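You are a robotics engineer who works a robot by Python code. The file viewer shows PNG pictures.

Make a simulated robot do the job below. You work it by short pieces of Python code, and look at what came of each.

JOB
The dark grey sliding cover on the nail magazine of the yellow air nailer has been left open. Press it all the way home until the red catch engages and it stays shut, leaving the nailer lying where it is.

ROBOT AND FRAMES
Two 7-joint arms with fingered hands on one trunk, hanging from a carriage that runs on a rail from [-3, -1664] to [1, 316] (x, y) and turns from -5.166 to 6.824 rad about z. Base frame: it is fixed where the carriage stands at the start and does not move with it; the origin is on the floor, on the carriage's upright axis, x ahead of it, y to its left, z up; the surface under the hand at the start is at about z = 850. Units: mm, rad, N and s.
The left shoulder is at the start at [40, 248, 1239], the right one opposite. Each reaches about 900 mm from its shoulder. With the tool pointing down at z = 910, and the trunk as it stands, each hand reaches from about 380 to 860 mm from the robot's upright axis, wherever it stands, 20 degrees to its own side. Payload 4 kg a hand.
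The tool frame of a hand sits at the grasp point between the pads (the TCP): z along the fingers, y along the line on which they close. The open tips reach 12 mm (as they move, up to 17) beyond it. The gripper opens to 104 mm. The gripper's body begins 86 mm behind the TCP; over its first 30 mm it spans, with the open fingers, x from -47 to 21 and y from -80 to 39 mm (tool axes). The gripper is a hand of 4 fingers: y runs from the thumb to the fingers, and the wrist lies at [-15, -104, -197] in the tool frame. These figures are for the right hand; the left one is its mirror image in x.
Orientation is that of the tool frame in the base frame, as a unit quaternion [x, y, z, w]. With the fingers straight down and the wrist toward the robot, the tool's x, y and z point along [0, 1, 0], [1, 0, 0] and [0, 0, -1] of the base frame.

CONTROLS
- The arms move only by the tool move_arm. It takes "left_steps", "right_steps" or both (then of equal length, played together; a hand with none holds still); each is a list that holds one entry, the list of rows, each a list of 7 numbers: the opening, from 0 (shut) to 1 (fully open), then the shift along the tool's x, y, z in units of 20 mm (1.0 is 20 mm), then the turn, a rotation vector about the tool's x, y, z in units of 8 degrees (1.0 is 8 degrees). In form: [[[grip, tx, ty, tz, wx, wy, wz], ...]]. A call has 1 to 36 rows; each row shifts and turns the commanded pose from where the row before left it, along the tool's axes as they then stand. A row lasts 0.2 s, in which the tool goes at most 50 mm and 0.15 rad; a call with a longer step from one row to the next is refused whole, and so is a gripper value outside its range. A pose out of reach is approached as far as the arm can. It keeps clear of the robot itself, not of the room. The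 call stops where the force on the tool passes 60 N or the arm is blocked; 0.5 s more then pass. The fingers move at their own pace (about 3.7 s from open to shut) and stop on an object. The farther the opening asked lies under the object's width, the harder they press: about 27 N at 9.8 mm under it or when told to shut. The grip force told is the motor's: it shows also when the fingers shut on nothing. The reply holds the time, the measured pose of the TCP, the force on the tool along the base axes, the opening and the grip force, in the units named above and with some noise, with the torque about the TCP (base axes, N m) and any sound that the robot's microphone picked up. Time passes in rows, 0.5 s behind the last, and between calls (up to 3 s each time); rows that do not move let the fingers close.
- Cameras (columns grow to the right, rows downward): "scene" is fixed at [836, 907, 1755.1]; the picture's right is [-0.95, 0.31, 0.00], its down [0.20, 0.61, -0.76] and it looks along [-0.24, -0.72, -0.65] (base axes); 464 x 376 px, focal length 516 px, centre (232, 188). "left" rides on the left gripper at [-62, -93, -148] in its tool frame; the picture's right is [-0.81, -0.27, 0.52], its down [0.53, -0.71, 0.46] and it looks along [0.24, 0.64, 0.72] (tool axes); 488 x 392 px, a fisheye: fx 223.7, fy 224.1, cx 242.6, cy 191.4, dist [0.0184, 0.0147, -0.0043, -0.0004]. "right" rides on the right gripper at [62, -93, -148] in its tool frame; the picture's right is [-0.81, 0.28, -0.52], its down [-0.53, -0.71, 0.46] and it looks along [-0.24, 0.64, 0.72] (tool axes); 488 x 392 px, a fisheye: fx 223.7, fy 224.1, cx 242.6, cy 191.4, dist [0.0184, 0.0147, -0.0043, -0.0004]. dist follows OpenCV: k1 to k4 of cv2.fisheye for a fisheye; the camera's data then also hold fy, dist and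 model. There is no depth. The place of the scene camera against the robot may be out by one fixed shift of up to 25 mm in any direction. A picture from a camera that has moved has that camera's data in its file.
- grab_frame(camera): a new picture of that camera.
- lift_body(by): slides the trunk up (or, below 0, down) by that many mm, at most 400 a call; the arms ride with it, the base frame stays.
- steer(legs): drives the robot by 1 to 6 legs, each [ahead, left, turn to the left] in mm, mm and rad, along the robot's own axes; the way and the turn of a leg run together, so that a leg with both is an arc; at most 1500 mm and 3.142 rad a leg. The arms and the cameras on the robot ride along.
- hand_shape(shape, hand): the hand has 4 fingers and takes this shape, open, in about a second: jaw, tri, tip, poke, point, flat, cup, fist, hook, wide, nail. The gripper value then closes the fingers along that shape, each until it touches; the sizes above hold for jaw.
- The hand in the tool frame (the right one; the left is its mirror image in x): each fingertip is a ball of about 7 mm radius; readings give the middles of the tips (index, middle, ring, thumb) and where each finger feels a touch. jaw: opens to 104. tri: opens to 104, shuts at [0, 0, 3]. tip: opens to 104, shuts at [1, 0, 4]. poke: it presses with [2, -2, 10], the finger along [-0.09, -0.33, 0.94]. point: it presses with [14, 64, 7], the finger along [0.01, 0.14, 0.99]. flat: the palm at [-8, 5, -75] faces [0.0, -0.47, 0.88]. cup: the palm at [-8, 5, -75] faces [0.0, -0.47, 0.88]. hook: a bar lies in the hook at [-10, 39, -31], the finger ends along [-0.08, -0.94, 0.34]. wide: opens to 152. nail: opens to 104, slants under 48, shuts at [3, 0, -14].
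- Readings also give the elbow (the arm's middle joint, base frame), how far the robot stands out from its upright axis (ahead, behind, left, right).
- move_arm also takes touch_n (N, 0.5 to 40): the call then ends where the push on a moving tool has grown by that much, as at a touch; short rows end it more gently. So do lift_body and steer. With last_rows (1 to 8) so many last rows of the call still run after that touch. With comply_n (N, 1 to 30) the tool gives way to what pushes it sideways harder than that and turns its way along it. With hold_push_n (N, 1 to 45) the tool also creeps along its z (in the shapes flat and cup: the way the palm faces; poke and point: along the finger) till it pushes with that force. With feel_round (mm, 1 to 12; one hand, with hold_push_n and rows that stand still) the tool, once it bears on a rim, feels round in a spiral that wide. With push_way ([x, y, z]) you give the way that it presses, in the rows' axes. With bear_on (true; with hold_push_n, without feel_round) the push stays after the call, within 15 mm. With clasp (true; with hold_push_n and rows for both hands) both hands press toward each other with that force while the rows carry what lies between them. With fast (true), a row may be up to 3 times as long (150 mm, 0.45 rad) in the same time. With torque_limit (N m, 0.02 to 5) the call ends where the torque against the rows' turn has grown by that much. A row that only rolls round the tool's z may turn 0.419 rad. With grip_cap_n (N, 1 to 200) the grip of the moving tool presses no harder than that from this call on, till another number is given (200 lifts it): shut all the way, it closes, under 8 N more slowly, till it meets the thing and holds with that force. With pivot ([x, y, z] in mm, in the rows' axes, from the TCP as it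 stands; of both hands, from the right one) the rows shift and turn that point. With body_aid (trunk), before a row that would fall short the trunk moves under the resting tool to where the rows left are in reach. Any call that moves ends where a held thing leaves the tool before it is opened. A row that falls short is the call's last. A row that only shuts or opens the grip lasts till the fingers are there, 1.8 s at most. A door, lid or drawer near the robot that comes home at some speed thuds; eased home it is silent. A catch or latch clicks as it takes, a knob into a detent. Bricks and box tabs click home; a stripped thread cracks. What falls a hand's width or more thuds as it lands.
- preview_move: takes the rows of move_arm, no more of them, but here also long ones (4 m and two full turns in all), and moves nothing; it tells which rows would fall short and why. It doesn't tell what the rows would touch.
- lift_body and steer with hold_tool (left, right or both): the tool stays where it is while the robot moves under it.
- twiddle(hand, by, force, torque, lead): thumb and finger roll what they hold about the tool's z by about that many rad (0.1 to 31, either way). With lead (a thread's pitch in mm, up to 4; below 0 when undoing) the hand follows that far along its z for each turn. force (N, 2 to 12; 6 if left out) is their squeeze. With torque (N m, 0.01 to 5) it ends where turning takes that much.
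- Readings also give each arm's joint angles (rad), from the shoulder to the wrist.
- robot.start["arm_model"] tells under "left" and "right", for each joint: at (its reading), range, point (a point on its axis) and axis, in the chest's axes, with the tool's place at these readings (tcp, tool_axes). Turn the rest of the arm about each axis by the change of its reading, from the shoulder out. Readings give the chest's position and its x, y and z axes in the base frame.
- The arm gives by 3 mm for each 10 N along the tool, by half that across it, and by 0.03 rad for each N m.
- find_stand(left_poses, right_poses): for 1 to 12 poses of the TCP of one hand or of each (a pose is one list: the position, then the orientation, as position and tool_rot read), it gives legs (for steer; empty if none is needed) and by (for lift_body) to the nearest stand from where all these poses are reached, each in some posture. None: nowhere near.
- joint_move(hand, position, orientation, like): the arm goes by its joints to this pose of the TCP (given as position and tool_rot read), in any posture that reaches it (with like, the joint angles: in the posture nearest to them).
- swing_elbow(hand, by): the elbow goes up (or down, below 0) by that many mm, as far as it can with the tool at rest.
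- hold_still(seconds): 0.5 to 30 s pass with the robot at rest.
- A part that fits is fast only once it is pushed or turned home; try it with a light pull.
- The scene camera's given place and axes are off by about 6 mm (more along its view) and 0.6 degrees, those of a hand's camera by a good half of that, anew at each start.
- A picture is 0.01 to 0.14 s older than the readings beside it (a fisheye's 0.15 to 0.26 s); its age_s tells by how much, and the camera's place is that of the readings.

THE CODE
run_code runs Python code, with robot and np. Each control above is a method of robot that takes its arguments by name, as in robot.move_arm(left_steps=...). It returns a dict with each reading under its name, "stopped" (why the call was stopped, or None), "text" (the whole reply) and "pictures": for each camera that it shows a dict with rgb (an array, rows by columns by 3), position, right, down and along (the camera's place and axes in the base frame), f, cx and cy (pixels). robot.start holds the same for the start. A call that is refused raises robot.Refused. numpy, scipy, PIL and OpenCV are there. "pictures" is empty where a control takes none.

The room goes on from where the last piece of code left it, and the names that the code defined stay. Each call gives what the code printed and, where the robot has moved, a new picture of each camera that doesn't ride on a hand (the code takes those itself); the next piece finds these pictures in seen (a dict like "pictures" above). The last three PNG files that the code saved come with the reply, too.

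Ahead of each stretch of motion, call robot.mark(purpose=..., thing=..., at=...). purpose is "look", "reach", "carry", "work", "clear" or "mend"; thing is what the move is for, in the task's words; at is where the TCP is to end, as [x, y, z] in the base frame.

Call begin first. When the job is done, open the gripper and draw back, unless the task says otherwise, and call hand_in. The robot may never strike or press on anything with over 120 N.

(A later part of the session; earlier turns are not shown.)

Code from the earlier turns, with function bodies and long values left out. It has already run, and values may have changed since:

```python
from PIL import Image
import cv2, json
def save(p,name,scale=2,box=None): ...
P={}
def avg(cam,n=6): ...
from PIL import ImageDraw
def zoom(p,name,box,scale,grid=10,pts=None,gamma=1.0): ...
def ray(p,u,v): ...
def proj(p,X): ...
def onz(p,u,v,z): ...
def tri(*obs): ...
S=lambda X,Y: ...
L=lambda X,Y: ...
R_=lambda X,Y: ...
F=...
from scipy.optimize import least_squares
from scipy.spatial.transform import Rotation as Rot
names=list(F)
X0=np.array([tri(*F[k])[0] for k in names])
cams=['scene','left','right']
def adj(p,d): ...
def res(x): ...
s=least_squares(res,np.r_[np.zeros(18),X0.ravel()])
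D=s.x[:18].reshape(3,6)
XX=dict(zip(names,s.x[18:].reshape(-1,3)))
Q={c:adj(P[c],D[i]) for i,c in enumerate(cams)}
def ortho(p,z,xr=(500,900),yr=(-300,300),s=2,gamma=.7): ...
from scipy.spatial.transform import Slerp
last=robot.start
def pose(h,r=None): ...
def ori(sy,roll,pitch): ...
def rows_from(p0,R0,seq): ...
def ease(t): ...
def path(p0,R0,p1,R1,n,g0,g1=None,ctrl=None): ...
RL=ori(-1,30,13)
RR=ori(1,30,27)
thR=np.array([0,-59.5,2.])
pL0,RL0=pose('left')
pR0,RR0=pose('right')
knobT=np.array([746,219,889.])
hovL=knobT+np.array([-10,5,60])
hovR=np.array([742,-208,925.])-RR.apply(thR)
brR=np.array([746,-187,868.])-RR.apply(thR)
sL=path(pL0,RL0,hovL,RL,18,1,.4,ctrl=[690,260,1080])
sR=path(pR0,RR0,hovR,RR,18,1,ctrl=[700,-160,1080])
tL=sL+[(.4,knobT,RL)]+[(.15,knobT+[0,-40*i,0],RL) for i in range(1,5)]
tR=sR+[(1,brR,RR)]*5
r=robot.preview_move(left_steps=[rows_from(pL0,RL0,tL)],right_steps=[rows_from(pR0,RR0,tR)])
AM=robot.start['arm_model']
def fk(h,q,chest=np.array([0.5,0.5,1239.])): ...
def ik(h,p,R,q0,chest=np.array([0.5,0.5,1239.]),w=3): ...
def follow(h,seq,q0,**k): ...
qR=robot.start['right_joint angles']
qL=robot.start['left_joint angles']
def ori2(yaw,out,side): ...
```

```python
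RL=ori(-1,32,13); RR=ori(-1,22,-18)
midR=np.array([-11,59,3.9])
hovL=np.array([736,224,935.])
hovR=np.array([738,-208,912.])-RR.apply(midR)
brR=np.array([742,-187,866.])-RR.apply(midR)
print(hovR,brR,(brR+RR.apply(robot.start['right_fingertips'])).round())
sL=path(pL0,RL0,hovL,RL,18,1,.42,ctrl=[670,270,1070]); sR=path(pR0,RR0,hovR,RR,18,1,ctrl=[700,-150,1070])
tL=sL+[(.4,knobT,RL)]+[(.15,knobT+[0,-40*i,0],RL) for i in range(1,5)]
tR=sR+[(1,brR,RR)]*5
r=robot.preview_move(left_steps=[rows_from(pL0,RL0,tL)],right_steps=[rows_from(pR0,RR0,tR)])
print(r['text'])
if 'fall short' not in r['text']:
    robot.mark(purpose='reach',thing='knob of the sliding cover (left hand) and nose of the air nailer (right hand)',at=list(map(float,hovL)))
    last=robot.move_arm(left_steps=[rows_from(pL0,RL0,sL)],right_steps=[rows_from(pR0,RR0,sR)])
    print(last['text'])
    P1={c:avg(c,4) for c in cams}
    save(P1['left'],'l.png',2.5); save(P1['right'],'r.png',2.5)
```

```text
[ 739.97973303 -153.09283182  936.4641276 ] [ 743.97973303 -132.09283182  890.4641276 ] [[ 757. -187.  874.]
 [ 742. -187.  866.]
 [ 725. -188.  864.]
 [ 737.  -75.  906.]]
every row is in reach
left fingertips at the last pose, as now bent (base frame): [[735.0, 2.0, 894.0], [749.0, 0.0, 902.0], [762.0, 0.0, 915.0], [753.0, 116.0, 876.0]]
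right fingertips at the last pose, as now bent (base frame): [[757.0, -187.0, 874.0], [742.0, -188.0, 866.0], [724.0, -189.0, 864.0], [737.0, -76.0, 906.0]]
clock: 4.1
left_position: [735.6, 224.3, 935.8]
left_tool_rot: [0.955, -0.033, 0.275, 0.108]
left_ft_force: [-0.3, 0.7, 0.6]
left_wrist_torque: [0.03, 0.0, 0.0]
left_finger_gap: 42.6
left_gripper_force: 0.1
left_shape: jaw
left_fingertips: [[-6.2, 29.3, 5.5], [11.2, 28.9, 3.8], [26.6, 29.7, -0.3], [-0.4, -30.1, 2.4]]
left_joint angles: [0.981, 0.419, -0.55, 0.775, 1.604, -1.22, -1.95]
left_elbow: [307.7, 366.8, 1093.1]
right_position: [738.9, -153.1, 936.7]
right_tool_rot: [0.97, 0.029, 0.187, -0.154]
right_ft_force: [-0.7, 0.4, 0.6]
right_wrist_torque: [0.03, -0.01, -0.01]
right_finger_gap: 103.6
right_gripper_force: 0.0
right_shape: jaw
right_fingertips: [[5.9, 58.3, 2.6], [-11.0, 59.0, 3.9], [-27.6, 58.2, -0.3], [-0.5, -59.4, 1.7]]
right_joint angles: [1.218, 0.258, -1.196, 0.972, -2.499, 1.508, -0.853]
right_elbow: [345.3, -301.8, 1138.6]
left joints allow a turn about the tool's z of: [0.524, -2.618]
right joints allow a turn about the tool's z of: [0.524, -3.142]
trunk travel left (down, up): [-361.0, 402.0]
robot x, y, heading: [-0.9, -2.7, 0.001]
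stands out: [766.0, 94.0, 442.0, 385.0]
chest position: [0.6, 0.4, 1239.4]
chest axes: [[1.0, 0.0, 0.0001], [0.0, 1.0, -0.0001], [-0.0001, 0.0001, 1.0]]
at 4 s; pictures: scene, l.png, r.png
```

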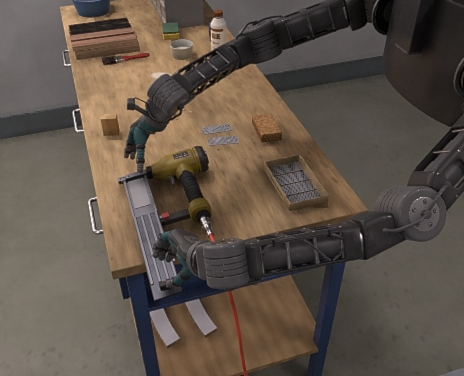

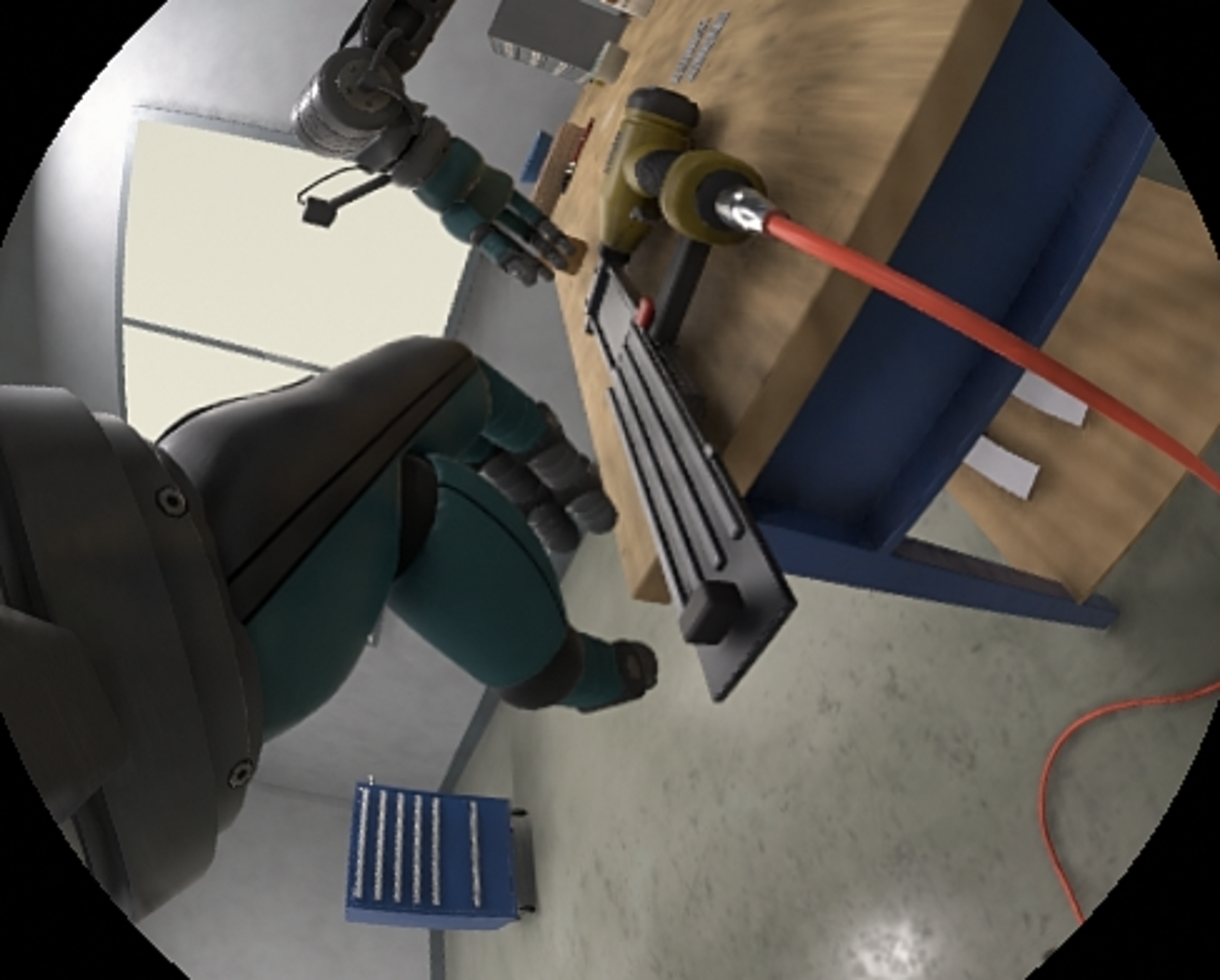

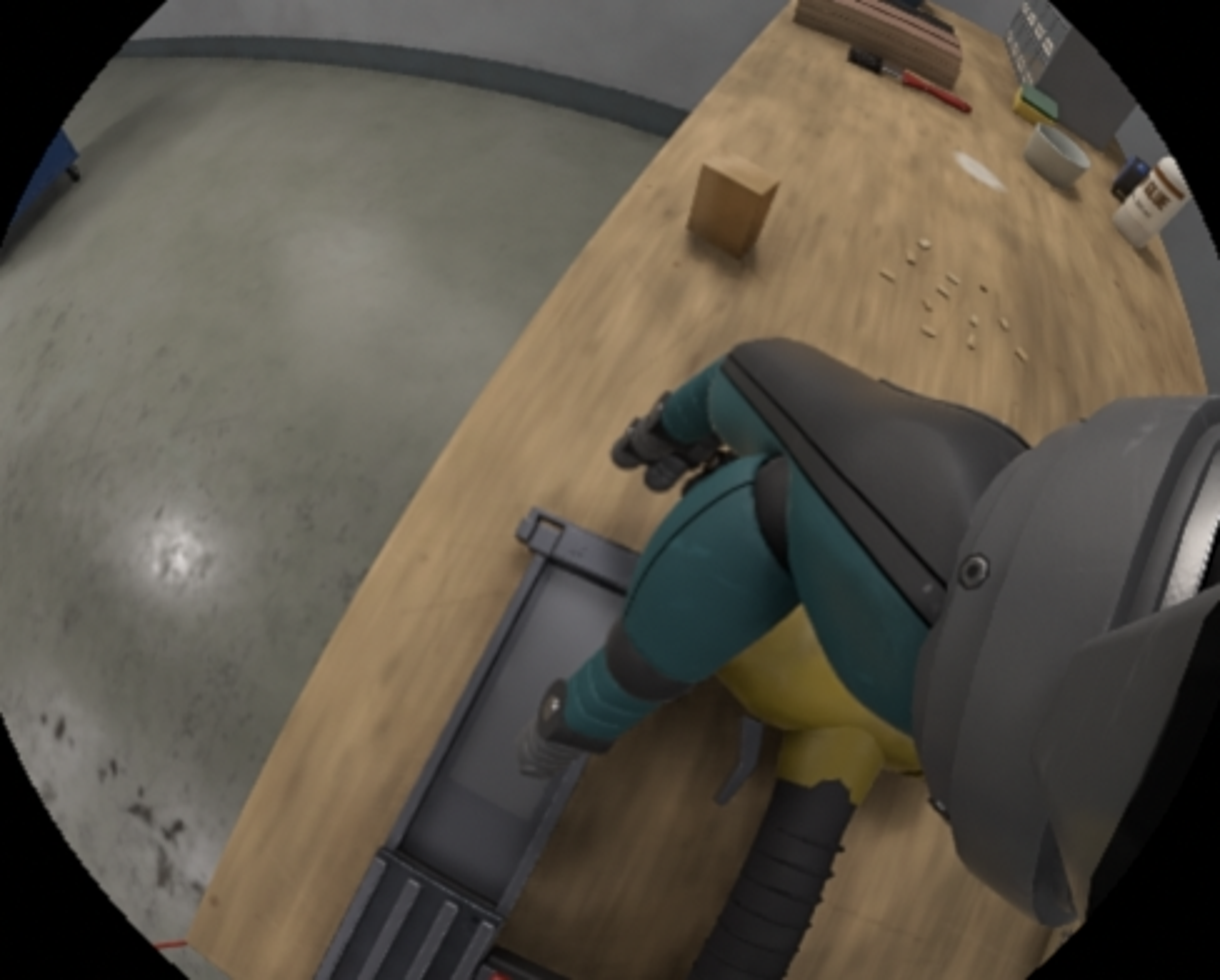

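```python
pl,Rl=pose('left'); pr,Rr=pose('right')
tl=pl+Rl.apply(last['left_fingertips']); tr=pr+Rr.apply(last['right_fingertips'])
print(tl.round(1),tr.round(1))
zoom(P1['left'],'l.png',(205,170,335,290),8,pts=list(XX.values())+list(tl),gamma=.6)
zoom(P1['right'],'r.png',(185,150,315,320),7,pts=list(XX.values())+list(tr),gamma=.6)
zoom(P1['left'],'l2.png',(190,30,320,190),7,pts=list(XX.values())+list(tr),gamma=.6)
```

```text
[[729.6 194.5 933.5]
 [743.5 195.2 944.1]
 [754.3 195.3 955.8]
 [740.2 253.1 927.9]] [[ 751.9 -207.7  919.8]
 [ 736.8 -208.   912.2]
 [ 719.8 -208.5  910. ]
 [ 732.3  -96.1  952.1]]
at 4 s; pictures: l.png, r.png, l2.png
```

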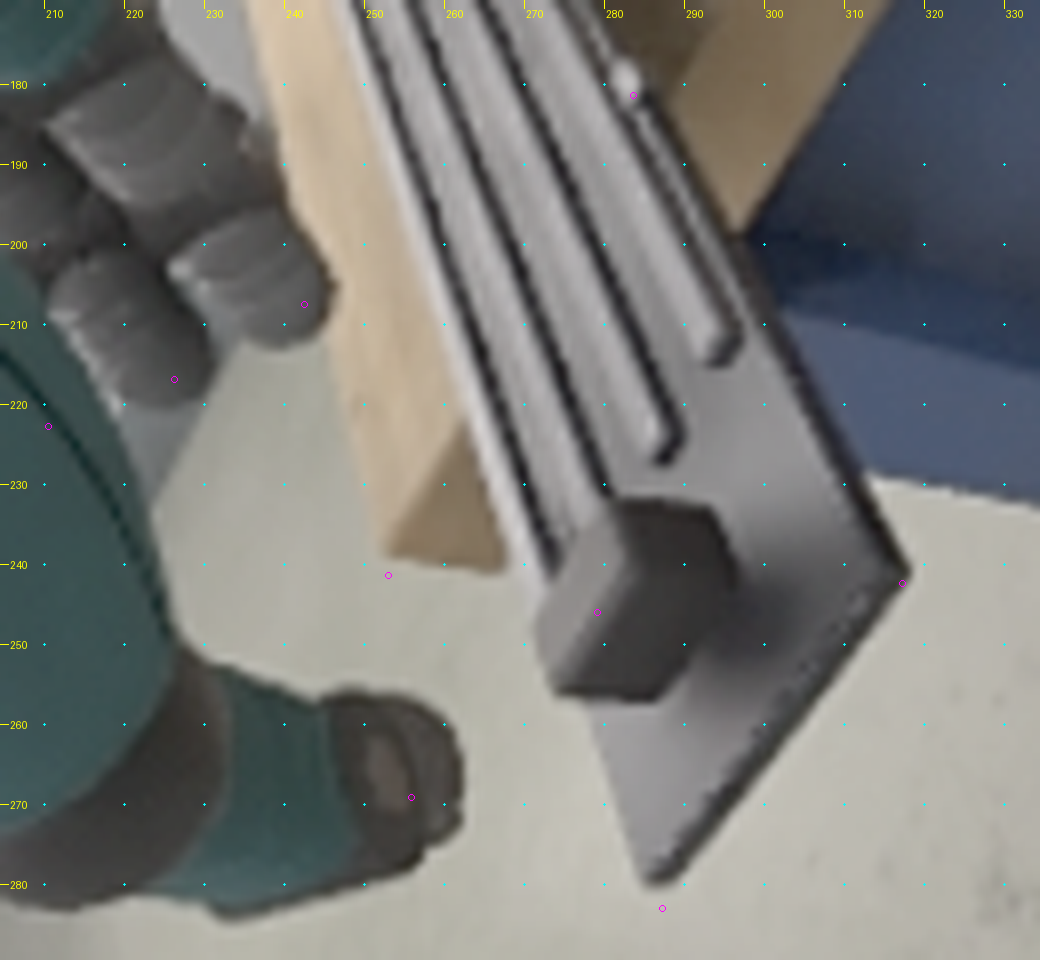

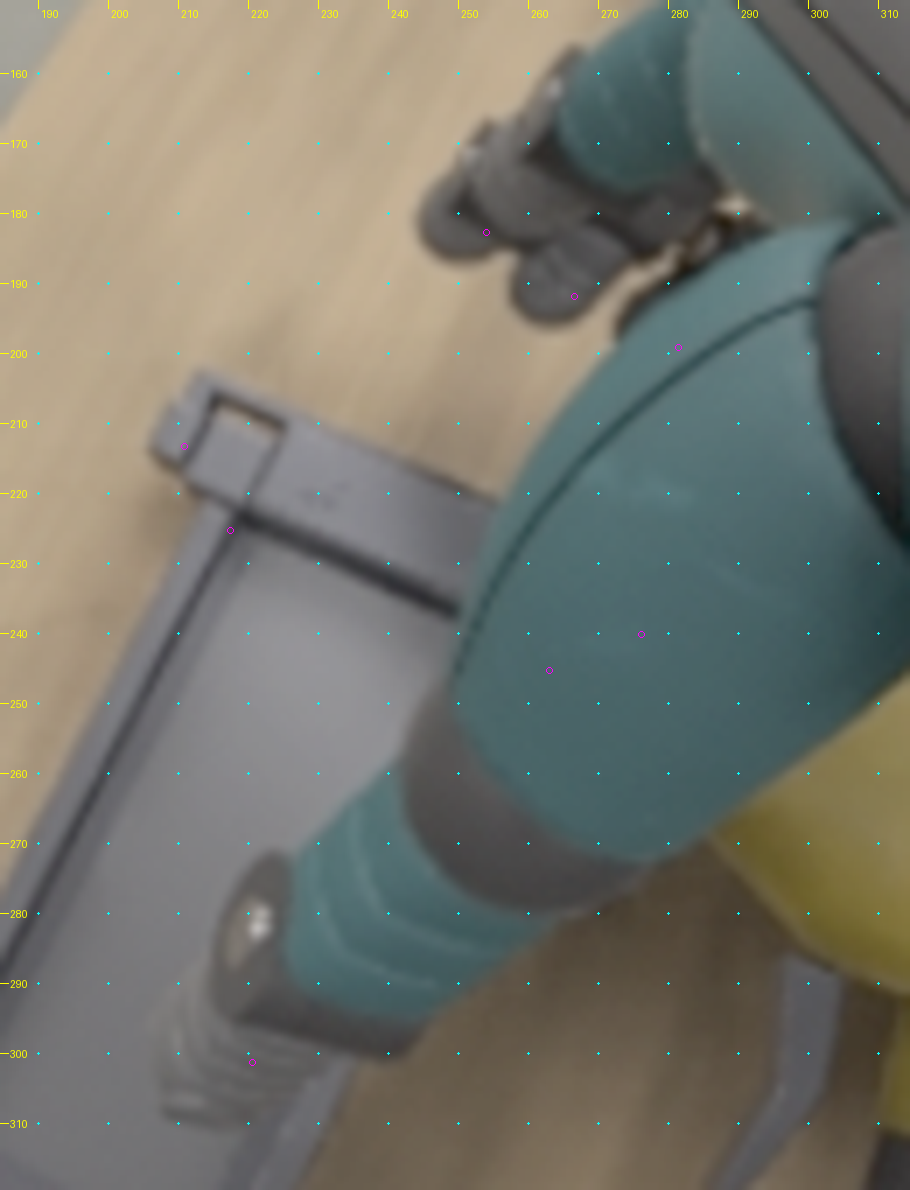

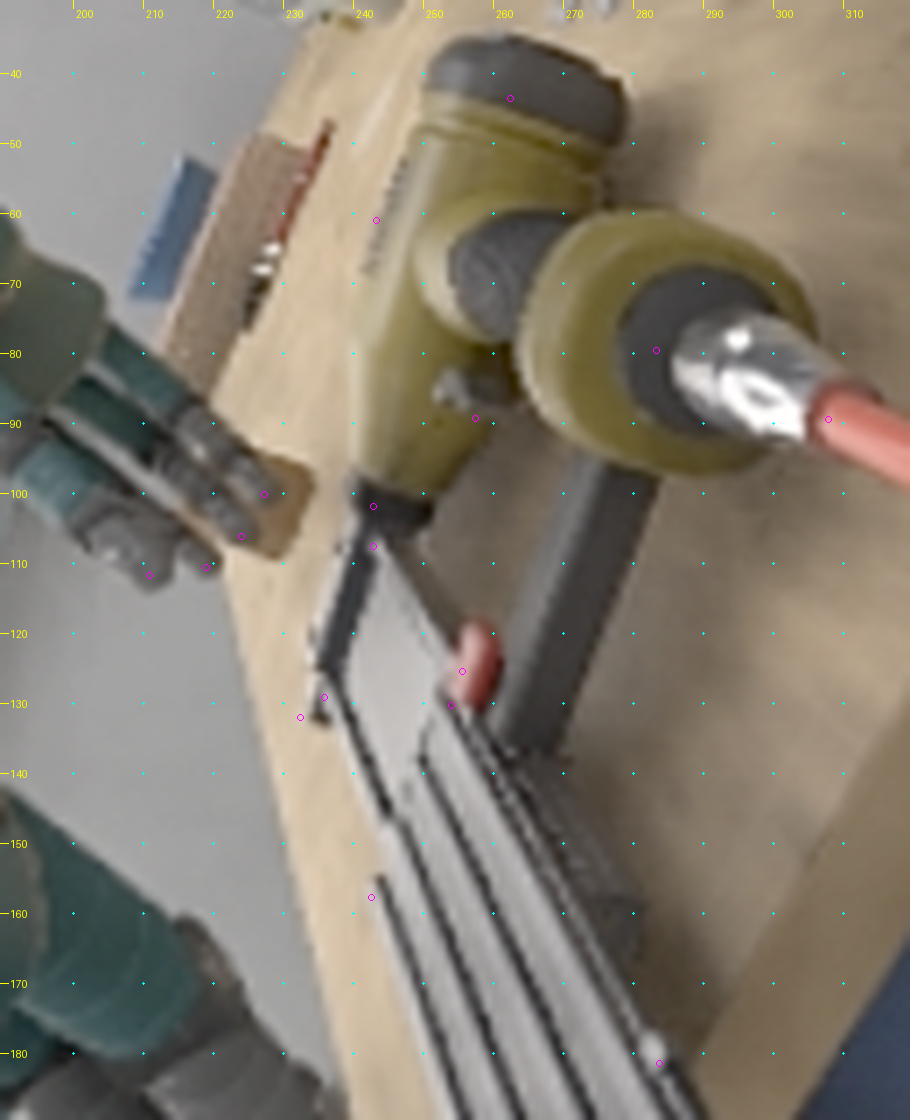

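```python
L1=lambda X,Y:(P1['left'],205+X/8-.5,170+Y/8-.5)
L2=lambda X,Y:(P1['left'],190+X/7-.5,30+Y/7-.5)
R1=lambda X,Y:(P1['right'],185+X/7-.5,150+Y/7-.5)
Rf=lambda X,Y:(P1['right'],X/2.5-.5,Y/2.5-.5)
G={k:list(v) for k,v in F.items() if k not in('cap','butt','neck')}
G['far'].append(L1(647,885)); G['near'].append(L1(897,570)); G['knob'].append(L1(585,595))
G['bench']+= [L1(384,553),Rf(186,942)]; G['pin'].append(L1(625,72)); G['red'].append(L2(467,660)); G['hose'].append(L2(822,410))
G['cfar']+=[L2(380,878),Rf(381,850)]; G['cnear'].append(Rf(501,921)); G['mfar']+=[L2(328,675),R1(228,507)]; G['mnear'].append(L2(375,530))
G['trig'].append(Rf(722,800)); G['nose']+=[L2(312,712),R1(172,420)]
known=[(tl[0],L1(283,293)),(tl[1],L1(160,358)),(tr[0],R1(463,218)),(tr[1],R1(553,283)),(tr[0],L2(206,562)),(tr[1],L2(238,528))]
names=list(G)
def adjc(p,d):
    q=dict(p); M=np.c_[p['right'],p['down'],p['along']]; q['position']=p['position']+M@d[:3]
    M2=M@Rot.from_rotvec(d[3:]).as_matrix(); q['right'],q['down'],q['along']=M2.T
    return q
def res(x):
    D=x[:18].reshape(3,6); X=x[18:].reshape(-1,3)
    Q={id(PP[c]):adjc(PP[c],D[i]) for i,c in enumerate(cams) for PP in (P,P1)}
    r=[]
    for k,Xk in zip(names,X):
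        for p,u,v in G[k]:
            a,b=proj(Q[id(p)],Xk); r+= [(a-u)*1.3,(b-v)*1.3]
    for Xk,(p,u,v) in known:
        a,b=proj(Q[id(p)],Xk); r+= [(a-u),(b-v)]
    r+=list(D[0,:3]/15)+list(D[0,3:]/.007)+list(D[1:,:3].ravel()/2.5)+list(D[1:,3:].ravel()/.005)
    r.append((X[names.index('bench')][2]-850)/5)
    return np.array(r)
s=least_squares(res,np.r_[np.zeros(18),np.array([XX[k] for k in names]).ravel()],loss='soft_l1')
DC=dict(zip(cams,s.x[:18].reshape(3,6))); np.set_printoptions(suppress=True); print({k:v.round(4) for k,v in DC.items()}, s.cost)
X2=dict(zip(names,s.x[18:].reshape(-1,3)))
for k in names: print(k,X2[k].round(1))
ql=adjc(P1['left'],DC['left']); qr=adjc(P1['right'],DC['right'])
zc=(X2['far'][2]+X2['near'][2])/2; zk=X2['knob'][2]
for n,(X,Y),z in [('rear bot near',(738,585),zc+1),('rear bot far',(655,702),zc-1),('rear top near',(633,585),zk+1),('rear top far',(555,692),zk-1),('front top near',(612,498),zk+1),('front bot near',(712,503),zc+1)]:
    print(n,onz(ql,*L1(X,Y)[1:],z).round(1))
for X,Y in [(200,370),(300,415),(495,500),(455,605),(245,512)]: print(onz(qr,*R1(X,Y)[1:],878).round(1))
```

```text
{'scene': array([ 6.188 , 16.7472, -2.5969, -0.0015,  0.0029, -0.0051]), 'left': array([ 2.0613,  1.0309, -1.2596, -0.0023, -0.001 , -0.0087]), 'right': array([ 3.7015,  1.227 , -1.2032, -0.0049, -0.0041, -0.0023])} 17.3355880997999
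far [775.1 239.3 871.2]
near [714.4 239.4 876.5]
red [699.5  14.2 891. ]
knob [745.8 218.  891.3]
bench [847.9 114.4 849.6]
nose [ 784.6 -174.9  872.2]
hose [613.5 105.4 885.4]
trig [655.  -99.6 882.5]
cfar [772.2 -14.3 876.9]
cnear [715.  -13.5 881.3]
mfar [ 769.9 -165.8  871.9]
mnear [ 714.2 -166.5  877.2]
label [ 614.  -173.4  917. ]
pin [711.8 151.9 883.1]
rear bot near [738.2 220.8 874.9]
rear bot far [761.1 220.6 872.9]
rear top near [736.9 224.7 892.3]
rear top far [758.3 223.3 890.3]
front top near [735.1 212.7 892.3]
front bot near [736.9 208.3 874.9]
[ 783.8 -182.8  878. ]
[ 765.7 -183.3  878. ]
[ 731.3 -184.4  878. ]
[ 729.9 -165.9  878. ]
[ 766.2 -164.8  878. ]
at 4 s; pictures: none, as the robot has not moved
```

```python
def brief(r):
    print('stopped:',r['stopped'])
    for ln in r['text'].split('\n'):
        if not any(ln.startswith(k) for k in ('chest','stands','robot x','trunk','left joints','right joints','left_elbow','right_elbow','left_shape','right_shape','left_joint','right_joint')): print(ln)
    for h in('left','right'):
        p,R=pose(h,r); print(h,'tips',(p+R.apply(r[h+'_fingertips'])).round(1).tolist())
gL=np.array([748,217.3+13,883.5])-RL.apply([0,-13.5,3]); print(gL,gL+RL.apply([[-6,13,4.5],[11,13,4]]))
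gR=np.array([742,-198,865.5])-RR.apply(midR)
pl,Rl=pose('left'); pr,Rr=pose('right')
robot.mark(purpose='reach',thing='knob of the sliding cover (left hand) and nose of the air nailer (right hand)',at=list(map(float,gL)))
last=robot.move_arm(left_steps=[rows_from(pl,Rl,path(pl,Rl,gL,RL,8,.41,.27))],right_steps=[rows_from(pr,Rr,path(pr,Rr,gR,RR,8,1,ctrl=[741,-207,880]))],touch_n=5)
brief(last)
P2={c:avg(c,3) for c in cams}
zoom(P2['left'],'l.png',(170,50,350,290),5,gamma=.6,grid=0)
zoom(P2['right'],'r.png',(150,120,330,340),5,gamma=.6,grid=0)
zoom(P2['scene'],'s.png',(100,120,240,310),6,gamma=.7,grid=0)
```

```text
[744.84170798 217.82085729 888.55432377] [[740.52726135 204.1417667  884.1364022 ]
 [754.68591025 204.25424223 893.55818603]]
stopped: None
clock: 8.1
left_position: [745.0, 218.2, 889.9]
left_tool_rot: [0.955, -0.032, 0.276, 0.107]
left_ft_force: [0.8, -0.1, 2.9]
left_wrist_torque: [-0.05, 0.02, 0.04]
left_finger_gap: 27.7
left_gripper_force: 0.0
left_fingertips: [[-5.2, 19.8, 3.5], [11.0, 20.7, 4.4], [28.3, 21.8, -0.2], [0.6, -21.2, 2.4]]
left_touch: [[-8.9, 23.1, 10.3], -, -, [-3.7, -23.1, 11.9]]
right_position: [744.4, -143.5, 890.6]
right_tool_rot: [0.97, 0.031, 0.187, -0.152]
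right_ft_force: [0.7, 0.2, -0.1]
right_wrist_torque: [-0.03, 0.0, 0.0]
right_finger_gap: 103.6
right_gripper_force: 0.0
right_fingertips: [[5.9, 58.3, 2.6], [-11.0, 59.0, 3.9], [-27.6, 58.2, -0.3], [-0.5, -59.4, 1.7]]
left tips [[740.0, 198.1, 887.9], [754.1, 197.0, 896.0], [766.2, 196.9, 909.2], [749.3, 238.3, 884.3]]
right tips [[757.6, -198.2, 874.0], [742.5, -198.5, 866.3], [725.5, -199.1, 864.1], [737.6, -86.4, 905.7]]
at 8 s; pictures: scene, l.png, r.png, s.png
```

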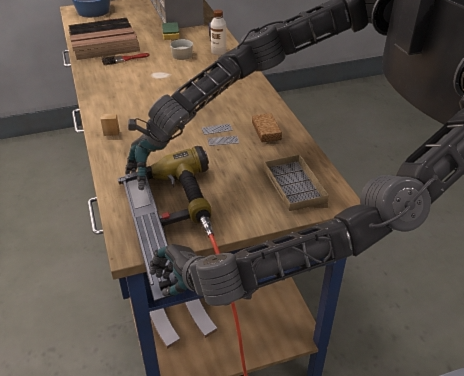

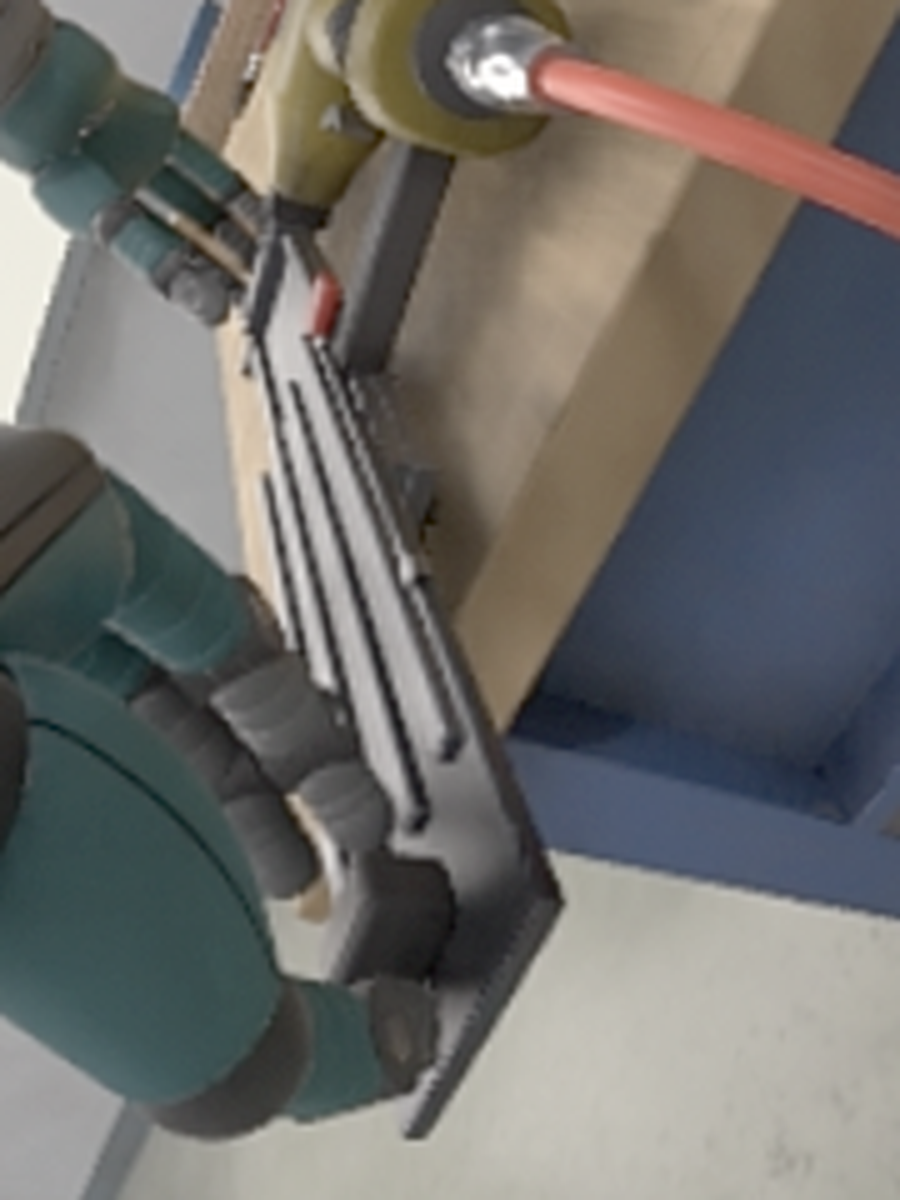

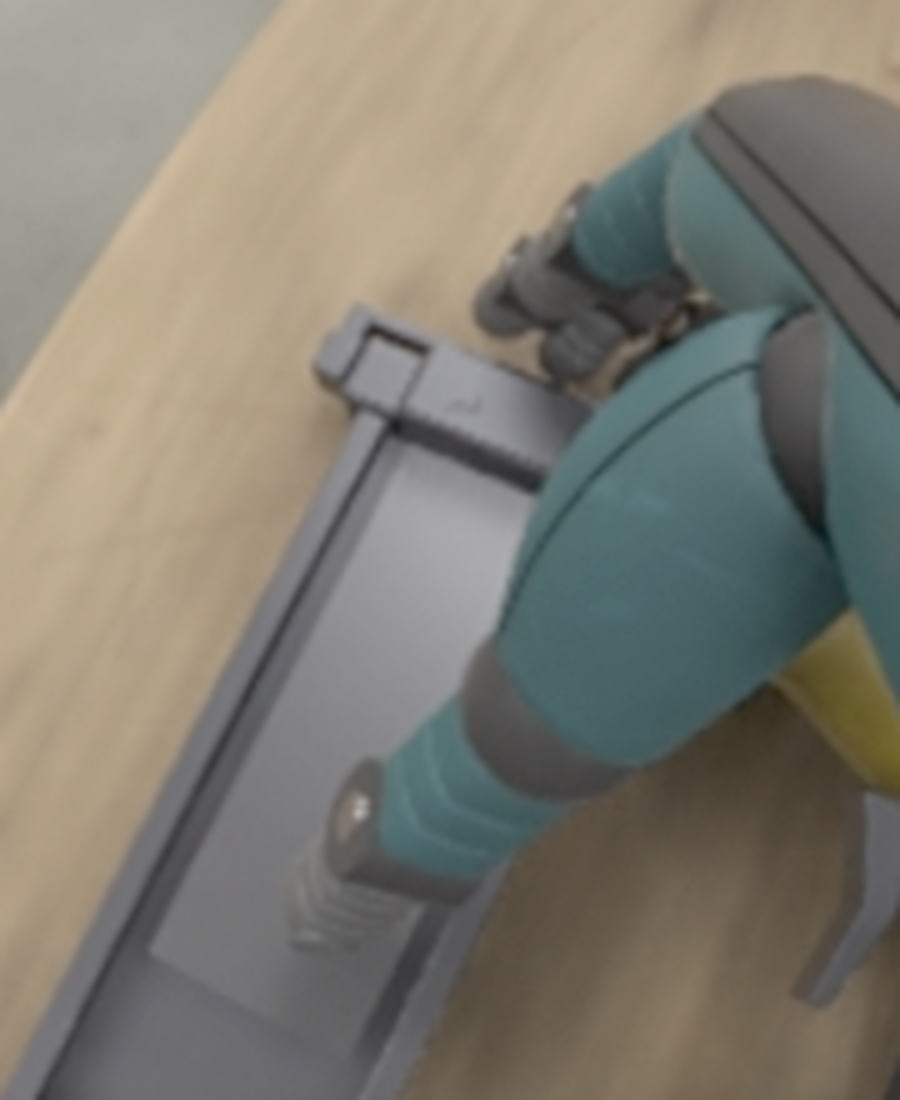

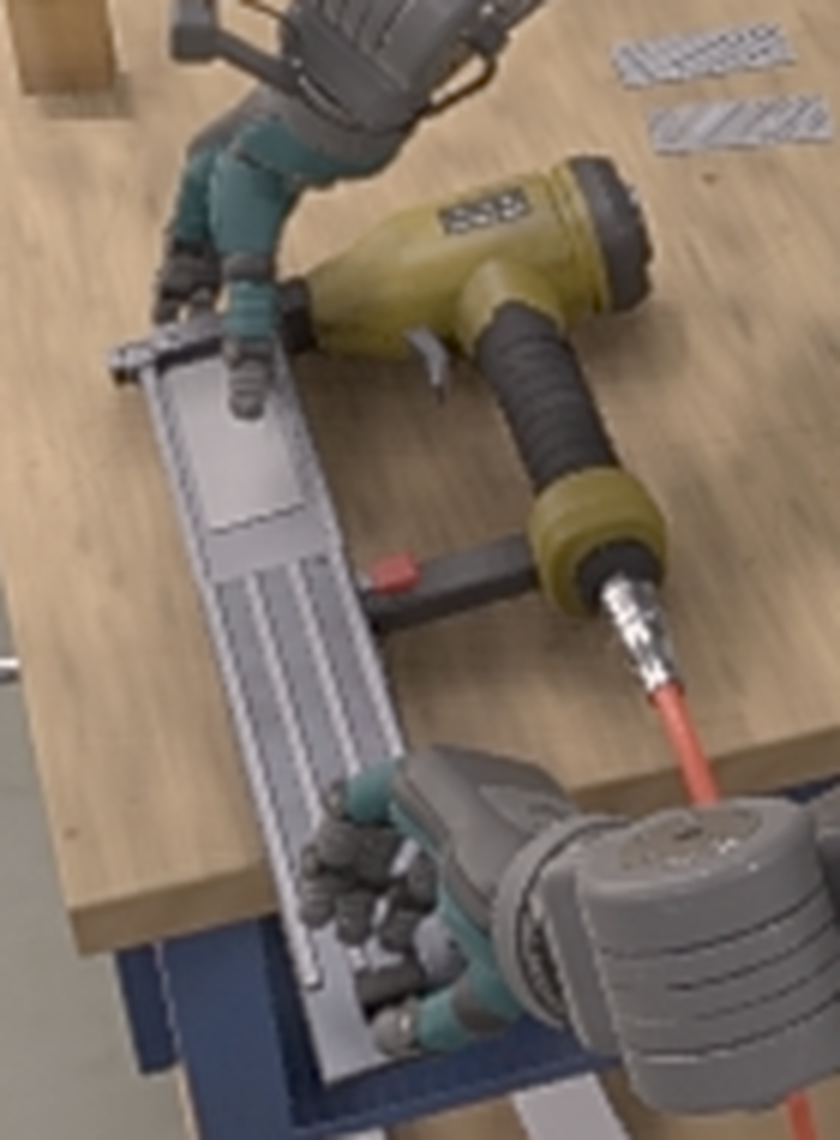

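```python
def lin(h,d,n,g):
    p,R=pose(h); s=R.inv().apply(np.array(d,float))/n/20
    gs=g if hasattr(g,'__len__') else [g]*n
    return [[float(gg)]+list(map(float,s))+[0,0,0] for gg in gs]
robot.mark(purpose='reach',thing='nose of the air nailer, to brace it',at=list(map(float,pose('right')[0]+[0,8,0])))
last=robot.move_arm(right_steps=[lin('right',[0,8.5,0],5,1)],touch_n=2)
brief(last)
robot.mark(purpose='reach',thing='knob of the sliding cover',at=list(map(float,pose('left')[0]+[0,0,1])))
last=robot.move_arm(left_steps=[lin('left',[0,0,2],4,[.22,.17,.125,.09])])
brief(last)
P2={c:avg(c,3) for c in cams}
zoom(P2['left'],'l.png',(170,50,350,290),5,gamma=.6,grid=0)
zoom(P2['right'],'r.png',(150,120,330,340),5,gamma=.6,grid=0)
```

```text
stopped: None
clock: 9.7
left_position: [745.1, 216.8, 891.2]
left_tool_rot: [0.954, -0.033, 0.277, 0.107]
left_ft_force: [1.7, -0.6, 2.9]
left_wrist_torque: [0.05, -0.05, -0.01]
left_finger_gap: 29.1
left_gripper_force: 0.1
left_fingertips: [[-5.3, 22.4, 3.9], [11.0, 20.7, 4.4], [28.3, 21.8, -0.2], [1.1, -21.9, 3.2]]
left_touch: [[-10.5, 24.4, 10.7], -, -, [-2.7, -25.0, 12.3]]
right_position: [744.0, -135.4, 890.4]
right_tool_rot: [0.97, 0.029, 0.188, -0.152]
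right_ft_force: [-0.4, -0.3, 0.3]
right_wrist_torque: [0.01, -0.02, -0.01]
right_finger_gap: 103.7
right_gripper_force: 0.0
right_fingertips: [[5.5, 59.2, 3.0], [-11.0, 59.0, 3.9], [-27.6, 58.2, -0.3], [-0.5, -59.4, 1.7]]
left tips [[739.9, 194.1, 889.3], [754.2, 195.6, 897.3], [766.2, 195.5, 910.6], [750.4, 237.4, 885.1]]
right tips [[756.9, -190.9, 873.0], [741.9, -190.4, 866.1], [724.9, -190.9, 863.8], [737.4, -78.3, 905.6]]
stopped: None
clock: 11.4
left_position: [745.0, 215.6, 889.7]
left_tool_rot: [0.955, -0.03, 0.273, 0.111]
left_ft_force: [-0.2, -0.2, 1.7]
left_wrist_torque: [0.0, -0.01, 0.02]
left_finger_gap: 15.0
left_gripper_force: 13.5
left_fingertips: [[-5.8, 15.7, 4.0], [11.3, 13.4, 3.2], [28.4, 11.1, 0.1], [-0.6, -8.9, 1.1]]
left_touch: [[-6.4, 9.8, 3.6], [8.6, 9.2, 4.8], -, [-0.9, -3.5, 1.4]]
right_position: [743.8, -135.3, 890.3]
right_tool_rot: [0.97, 0.029, 0.188, -0.152]
right_ft_force: [0.2, -0.6, 0.1]
right_wrist_torque: [-0.04, -0.03, 0.01]
right_finger_gap: 103.7
right_gripper_force: 0.0
right_fingertips: [[5.5, 59.2, 3.0], [-11.0, 59.0, 3.9], [-27.6, 58.2, -0.3], [-0.5, -59.4, 1.7]]
left tips [[740.3, 199.4, 886.4], [754.7, 201.9, 895.6], [767.9, 204.9, 906.8], [746.1, 224.0, 886.7]]
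right tips [[756.7, -190.8, 872.9], [741.7, -190.3, 866.0], [724.7, -190.8, 863.7], [737.2, -78.2, 905.5]]
at 11 s; pictures: scene, l.png, r.png
```

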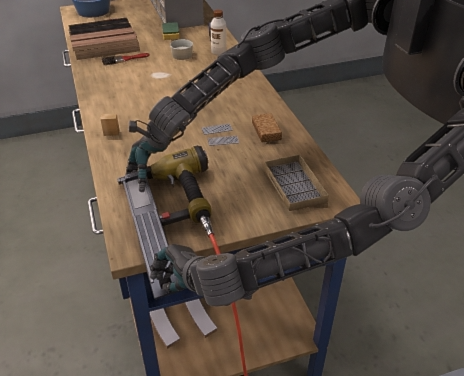

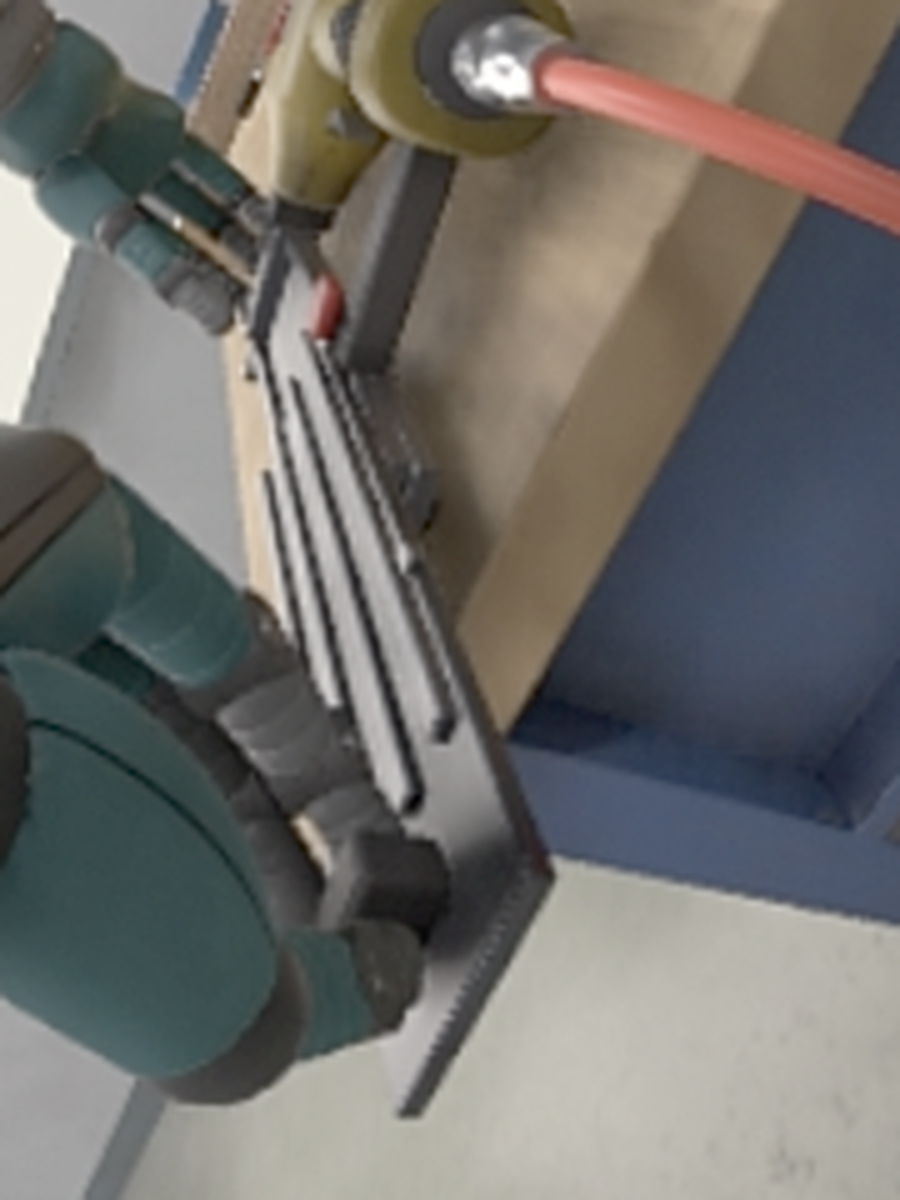

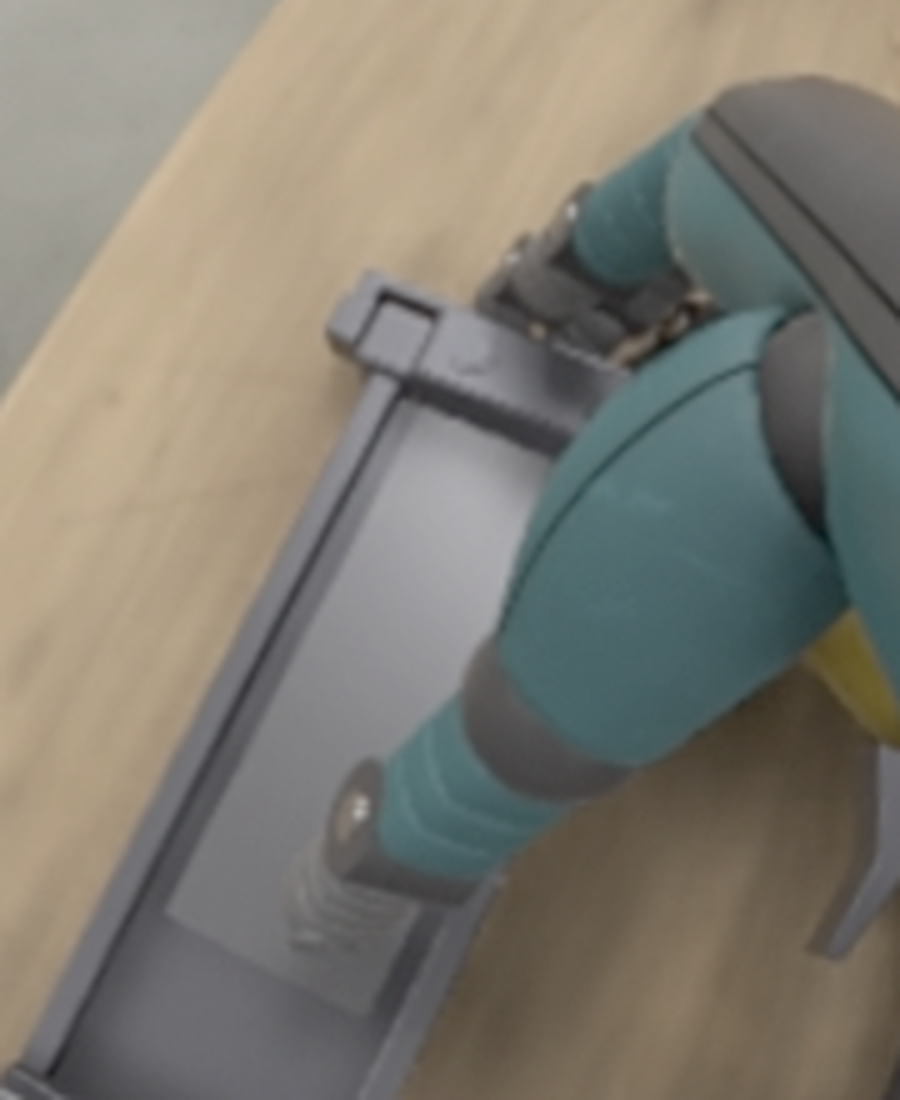

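```python
u=np.array([-0.008,-1,0.003])
robot.mark(purpose='work',thing='sliding cover of the nail magazine',at=list(map(float,pose('left')[0]+u*150)))
pl,Rl=pose('left')
last=robot.move_arm(left_steps=[rows_from(pl,Rl,path(pl,Rl,pl+u*124,Rl,16,.09))],touch_n=20)
brief(last)
def shots():
    global P2
    P2={c:avg(c,3) for c in cams}
    zoom(P2['left'],'l.png',(170,50,350,290),5,gamma=.6,grid=0)
    zoom(P2['right'],'r.png',(120,120,330,392),4,gamma=.6,grid=0)
    zoom(P2['scene'],'s.png',(100,120,240,310),6,gamma=.7,grid=0)
shots()
```

```text
stopped: None
clock: 16.9
left_position: [743.0, 92.8, 892.7]
left_tool_rot: [0.955, -0.03, 0.274, 0.111]
left_ft_force: [-1.1, 1.8, 3.9]
left_wrist_torque: [0.01, -0.03, 0.0]
left_finger_gap: 13.7
left_gripper_force: 12.2
left_fingertips: [[-4.7, 13.7, 4.1], [11.0, 13.3, 2.5], [27.9, 10.9, 0.2], [-1.2, -9.7, 2.0]]
left_touch: [[-5.0, 10.4, 3.3], [9.2, 8.9, 4.8], -, [-1.3, -5.3, 3.2]]
right_position: [745.8, -137.3, 889.3]
right_tool_rot: [0.97, 0.03, 0.187, -0.152]
right_ft_force: [1.6, -3.2, 1.2]
right_wrist_torque: [-0.09, -0.04, 0.03]
right_finger_gap: 102.0
right_gripper_force: 0.1
right_fingertips: [[4.4, 49.6, 4.8], [-11.0, 59.0, 3.9], [-27.6, 58.2, -0.3], [0.4, -60.7, 1.5]]
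right_touch: [[5.0, 45.1, 7.0], -, -, -]
left tips [[739.5, 78.5, 889.5], [752.0, 79.3, 899.1], [765.5, 82.2, 909.4], [744.2, 101.8, 888.5]]
right tips [[757.3, -183.0, 872.6], [743.8, -192.3, 865.0], [726.8, -192.8, 862.8], [739.7, -79.1, 905.3]]
at 17 s; pictures: scene, l.png, r.png, s.png
```

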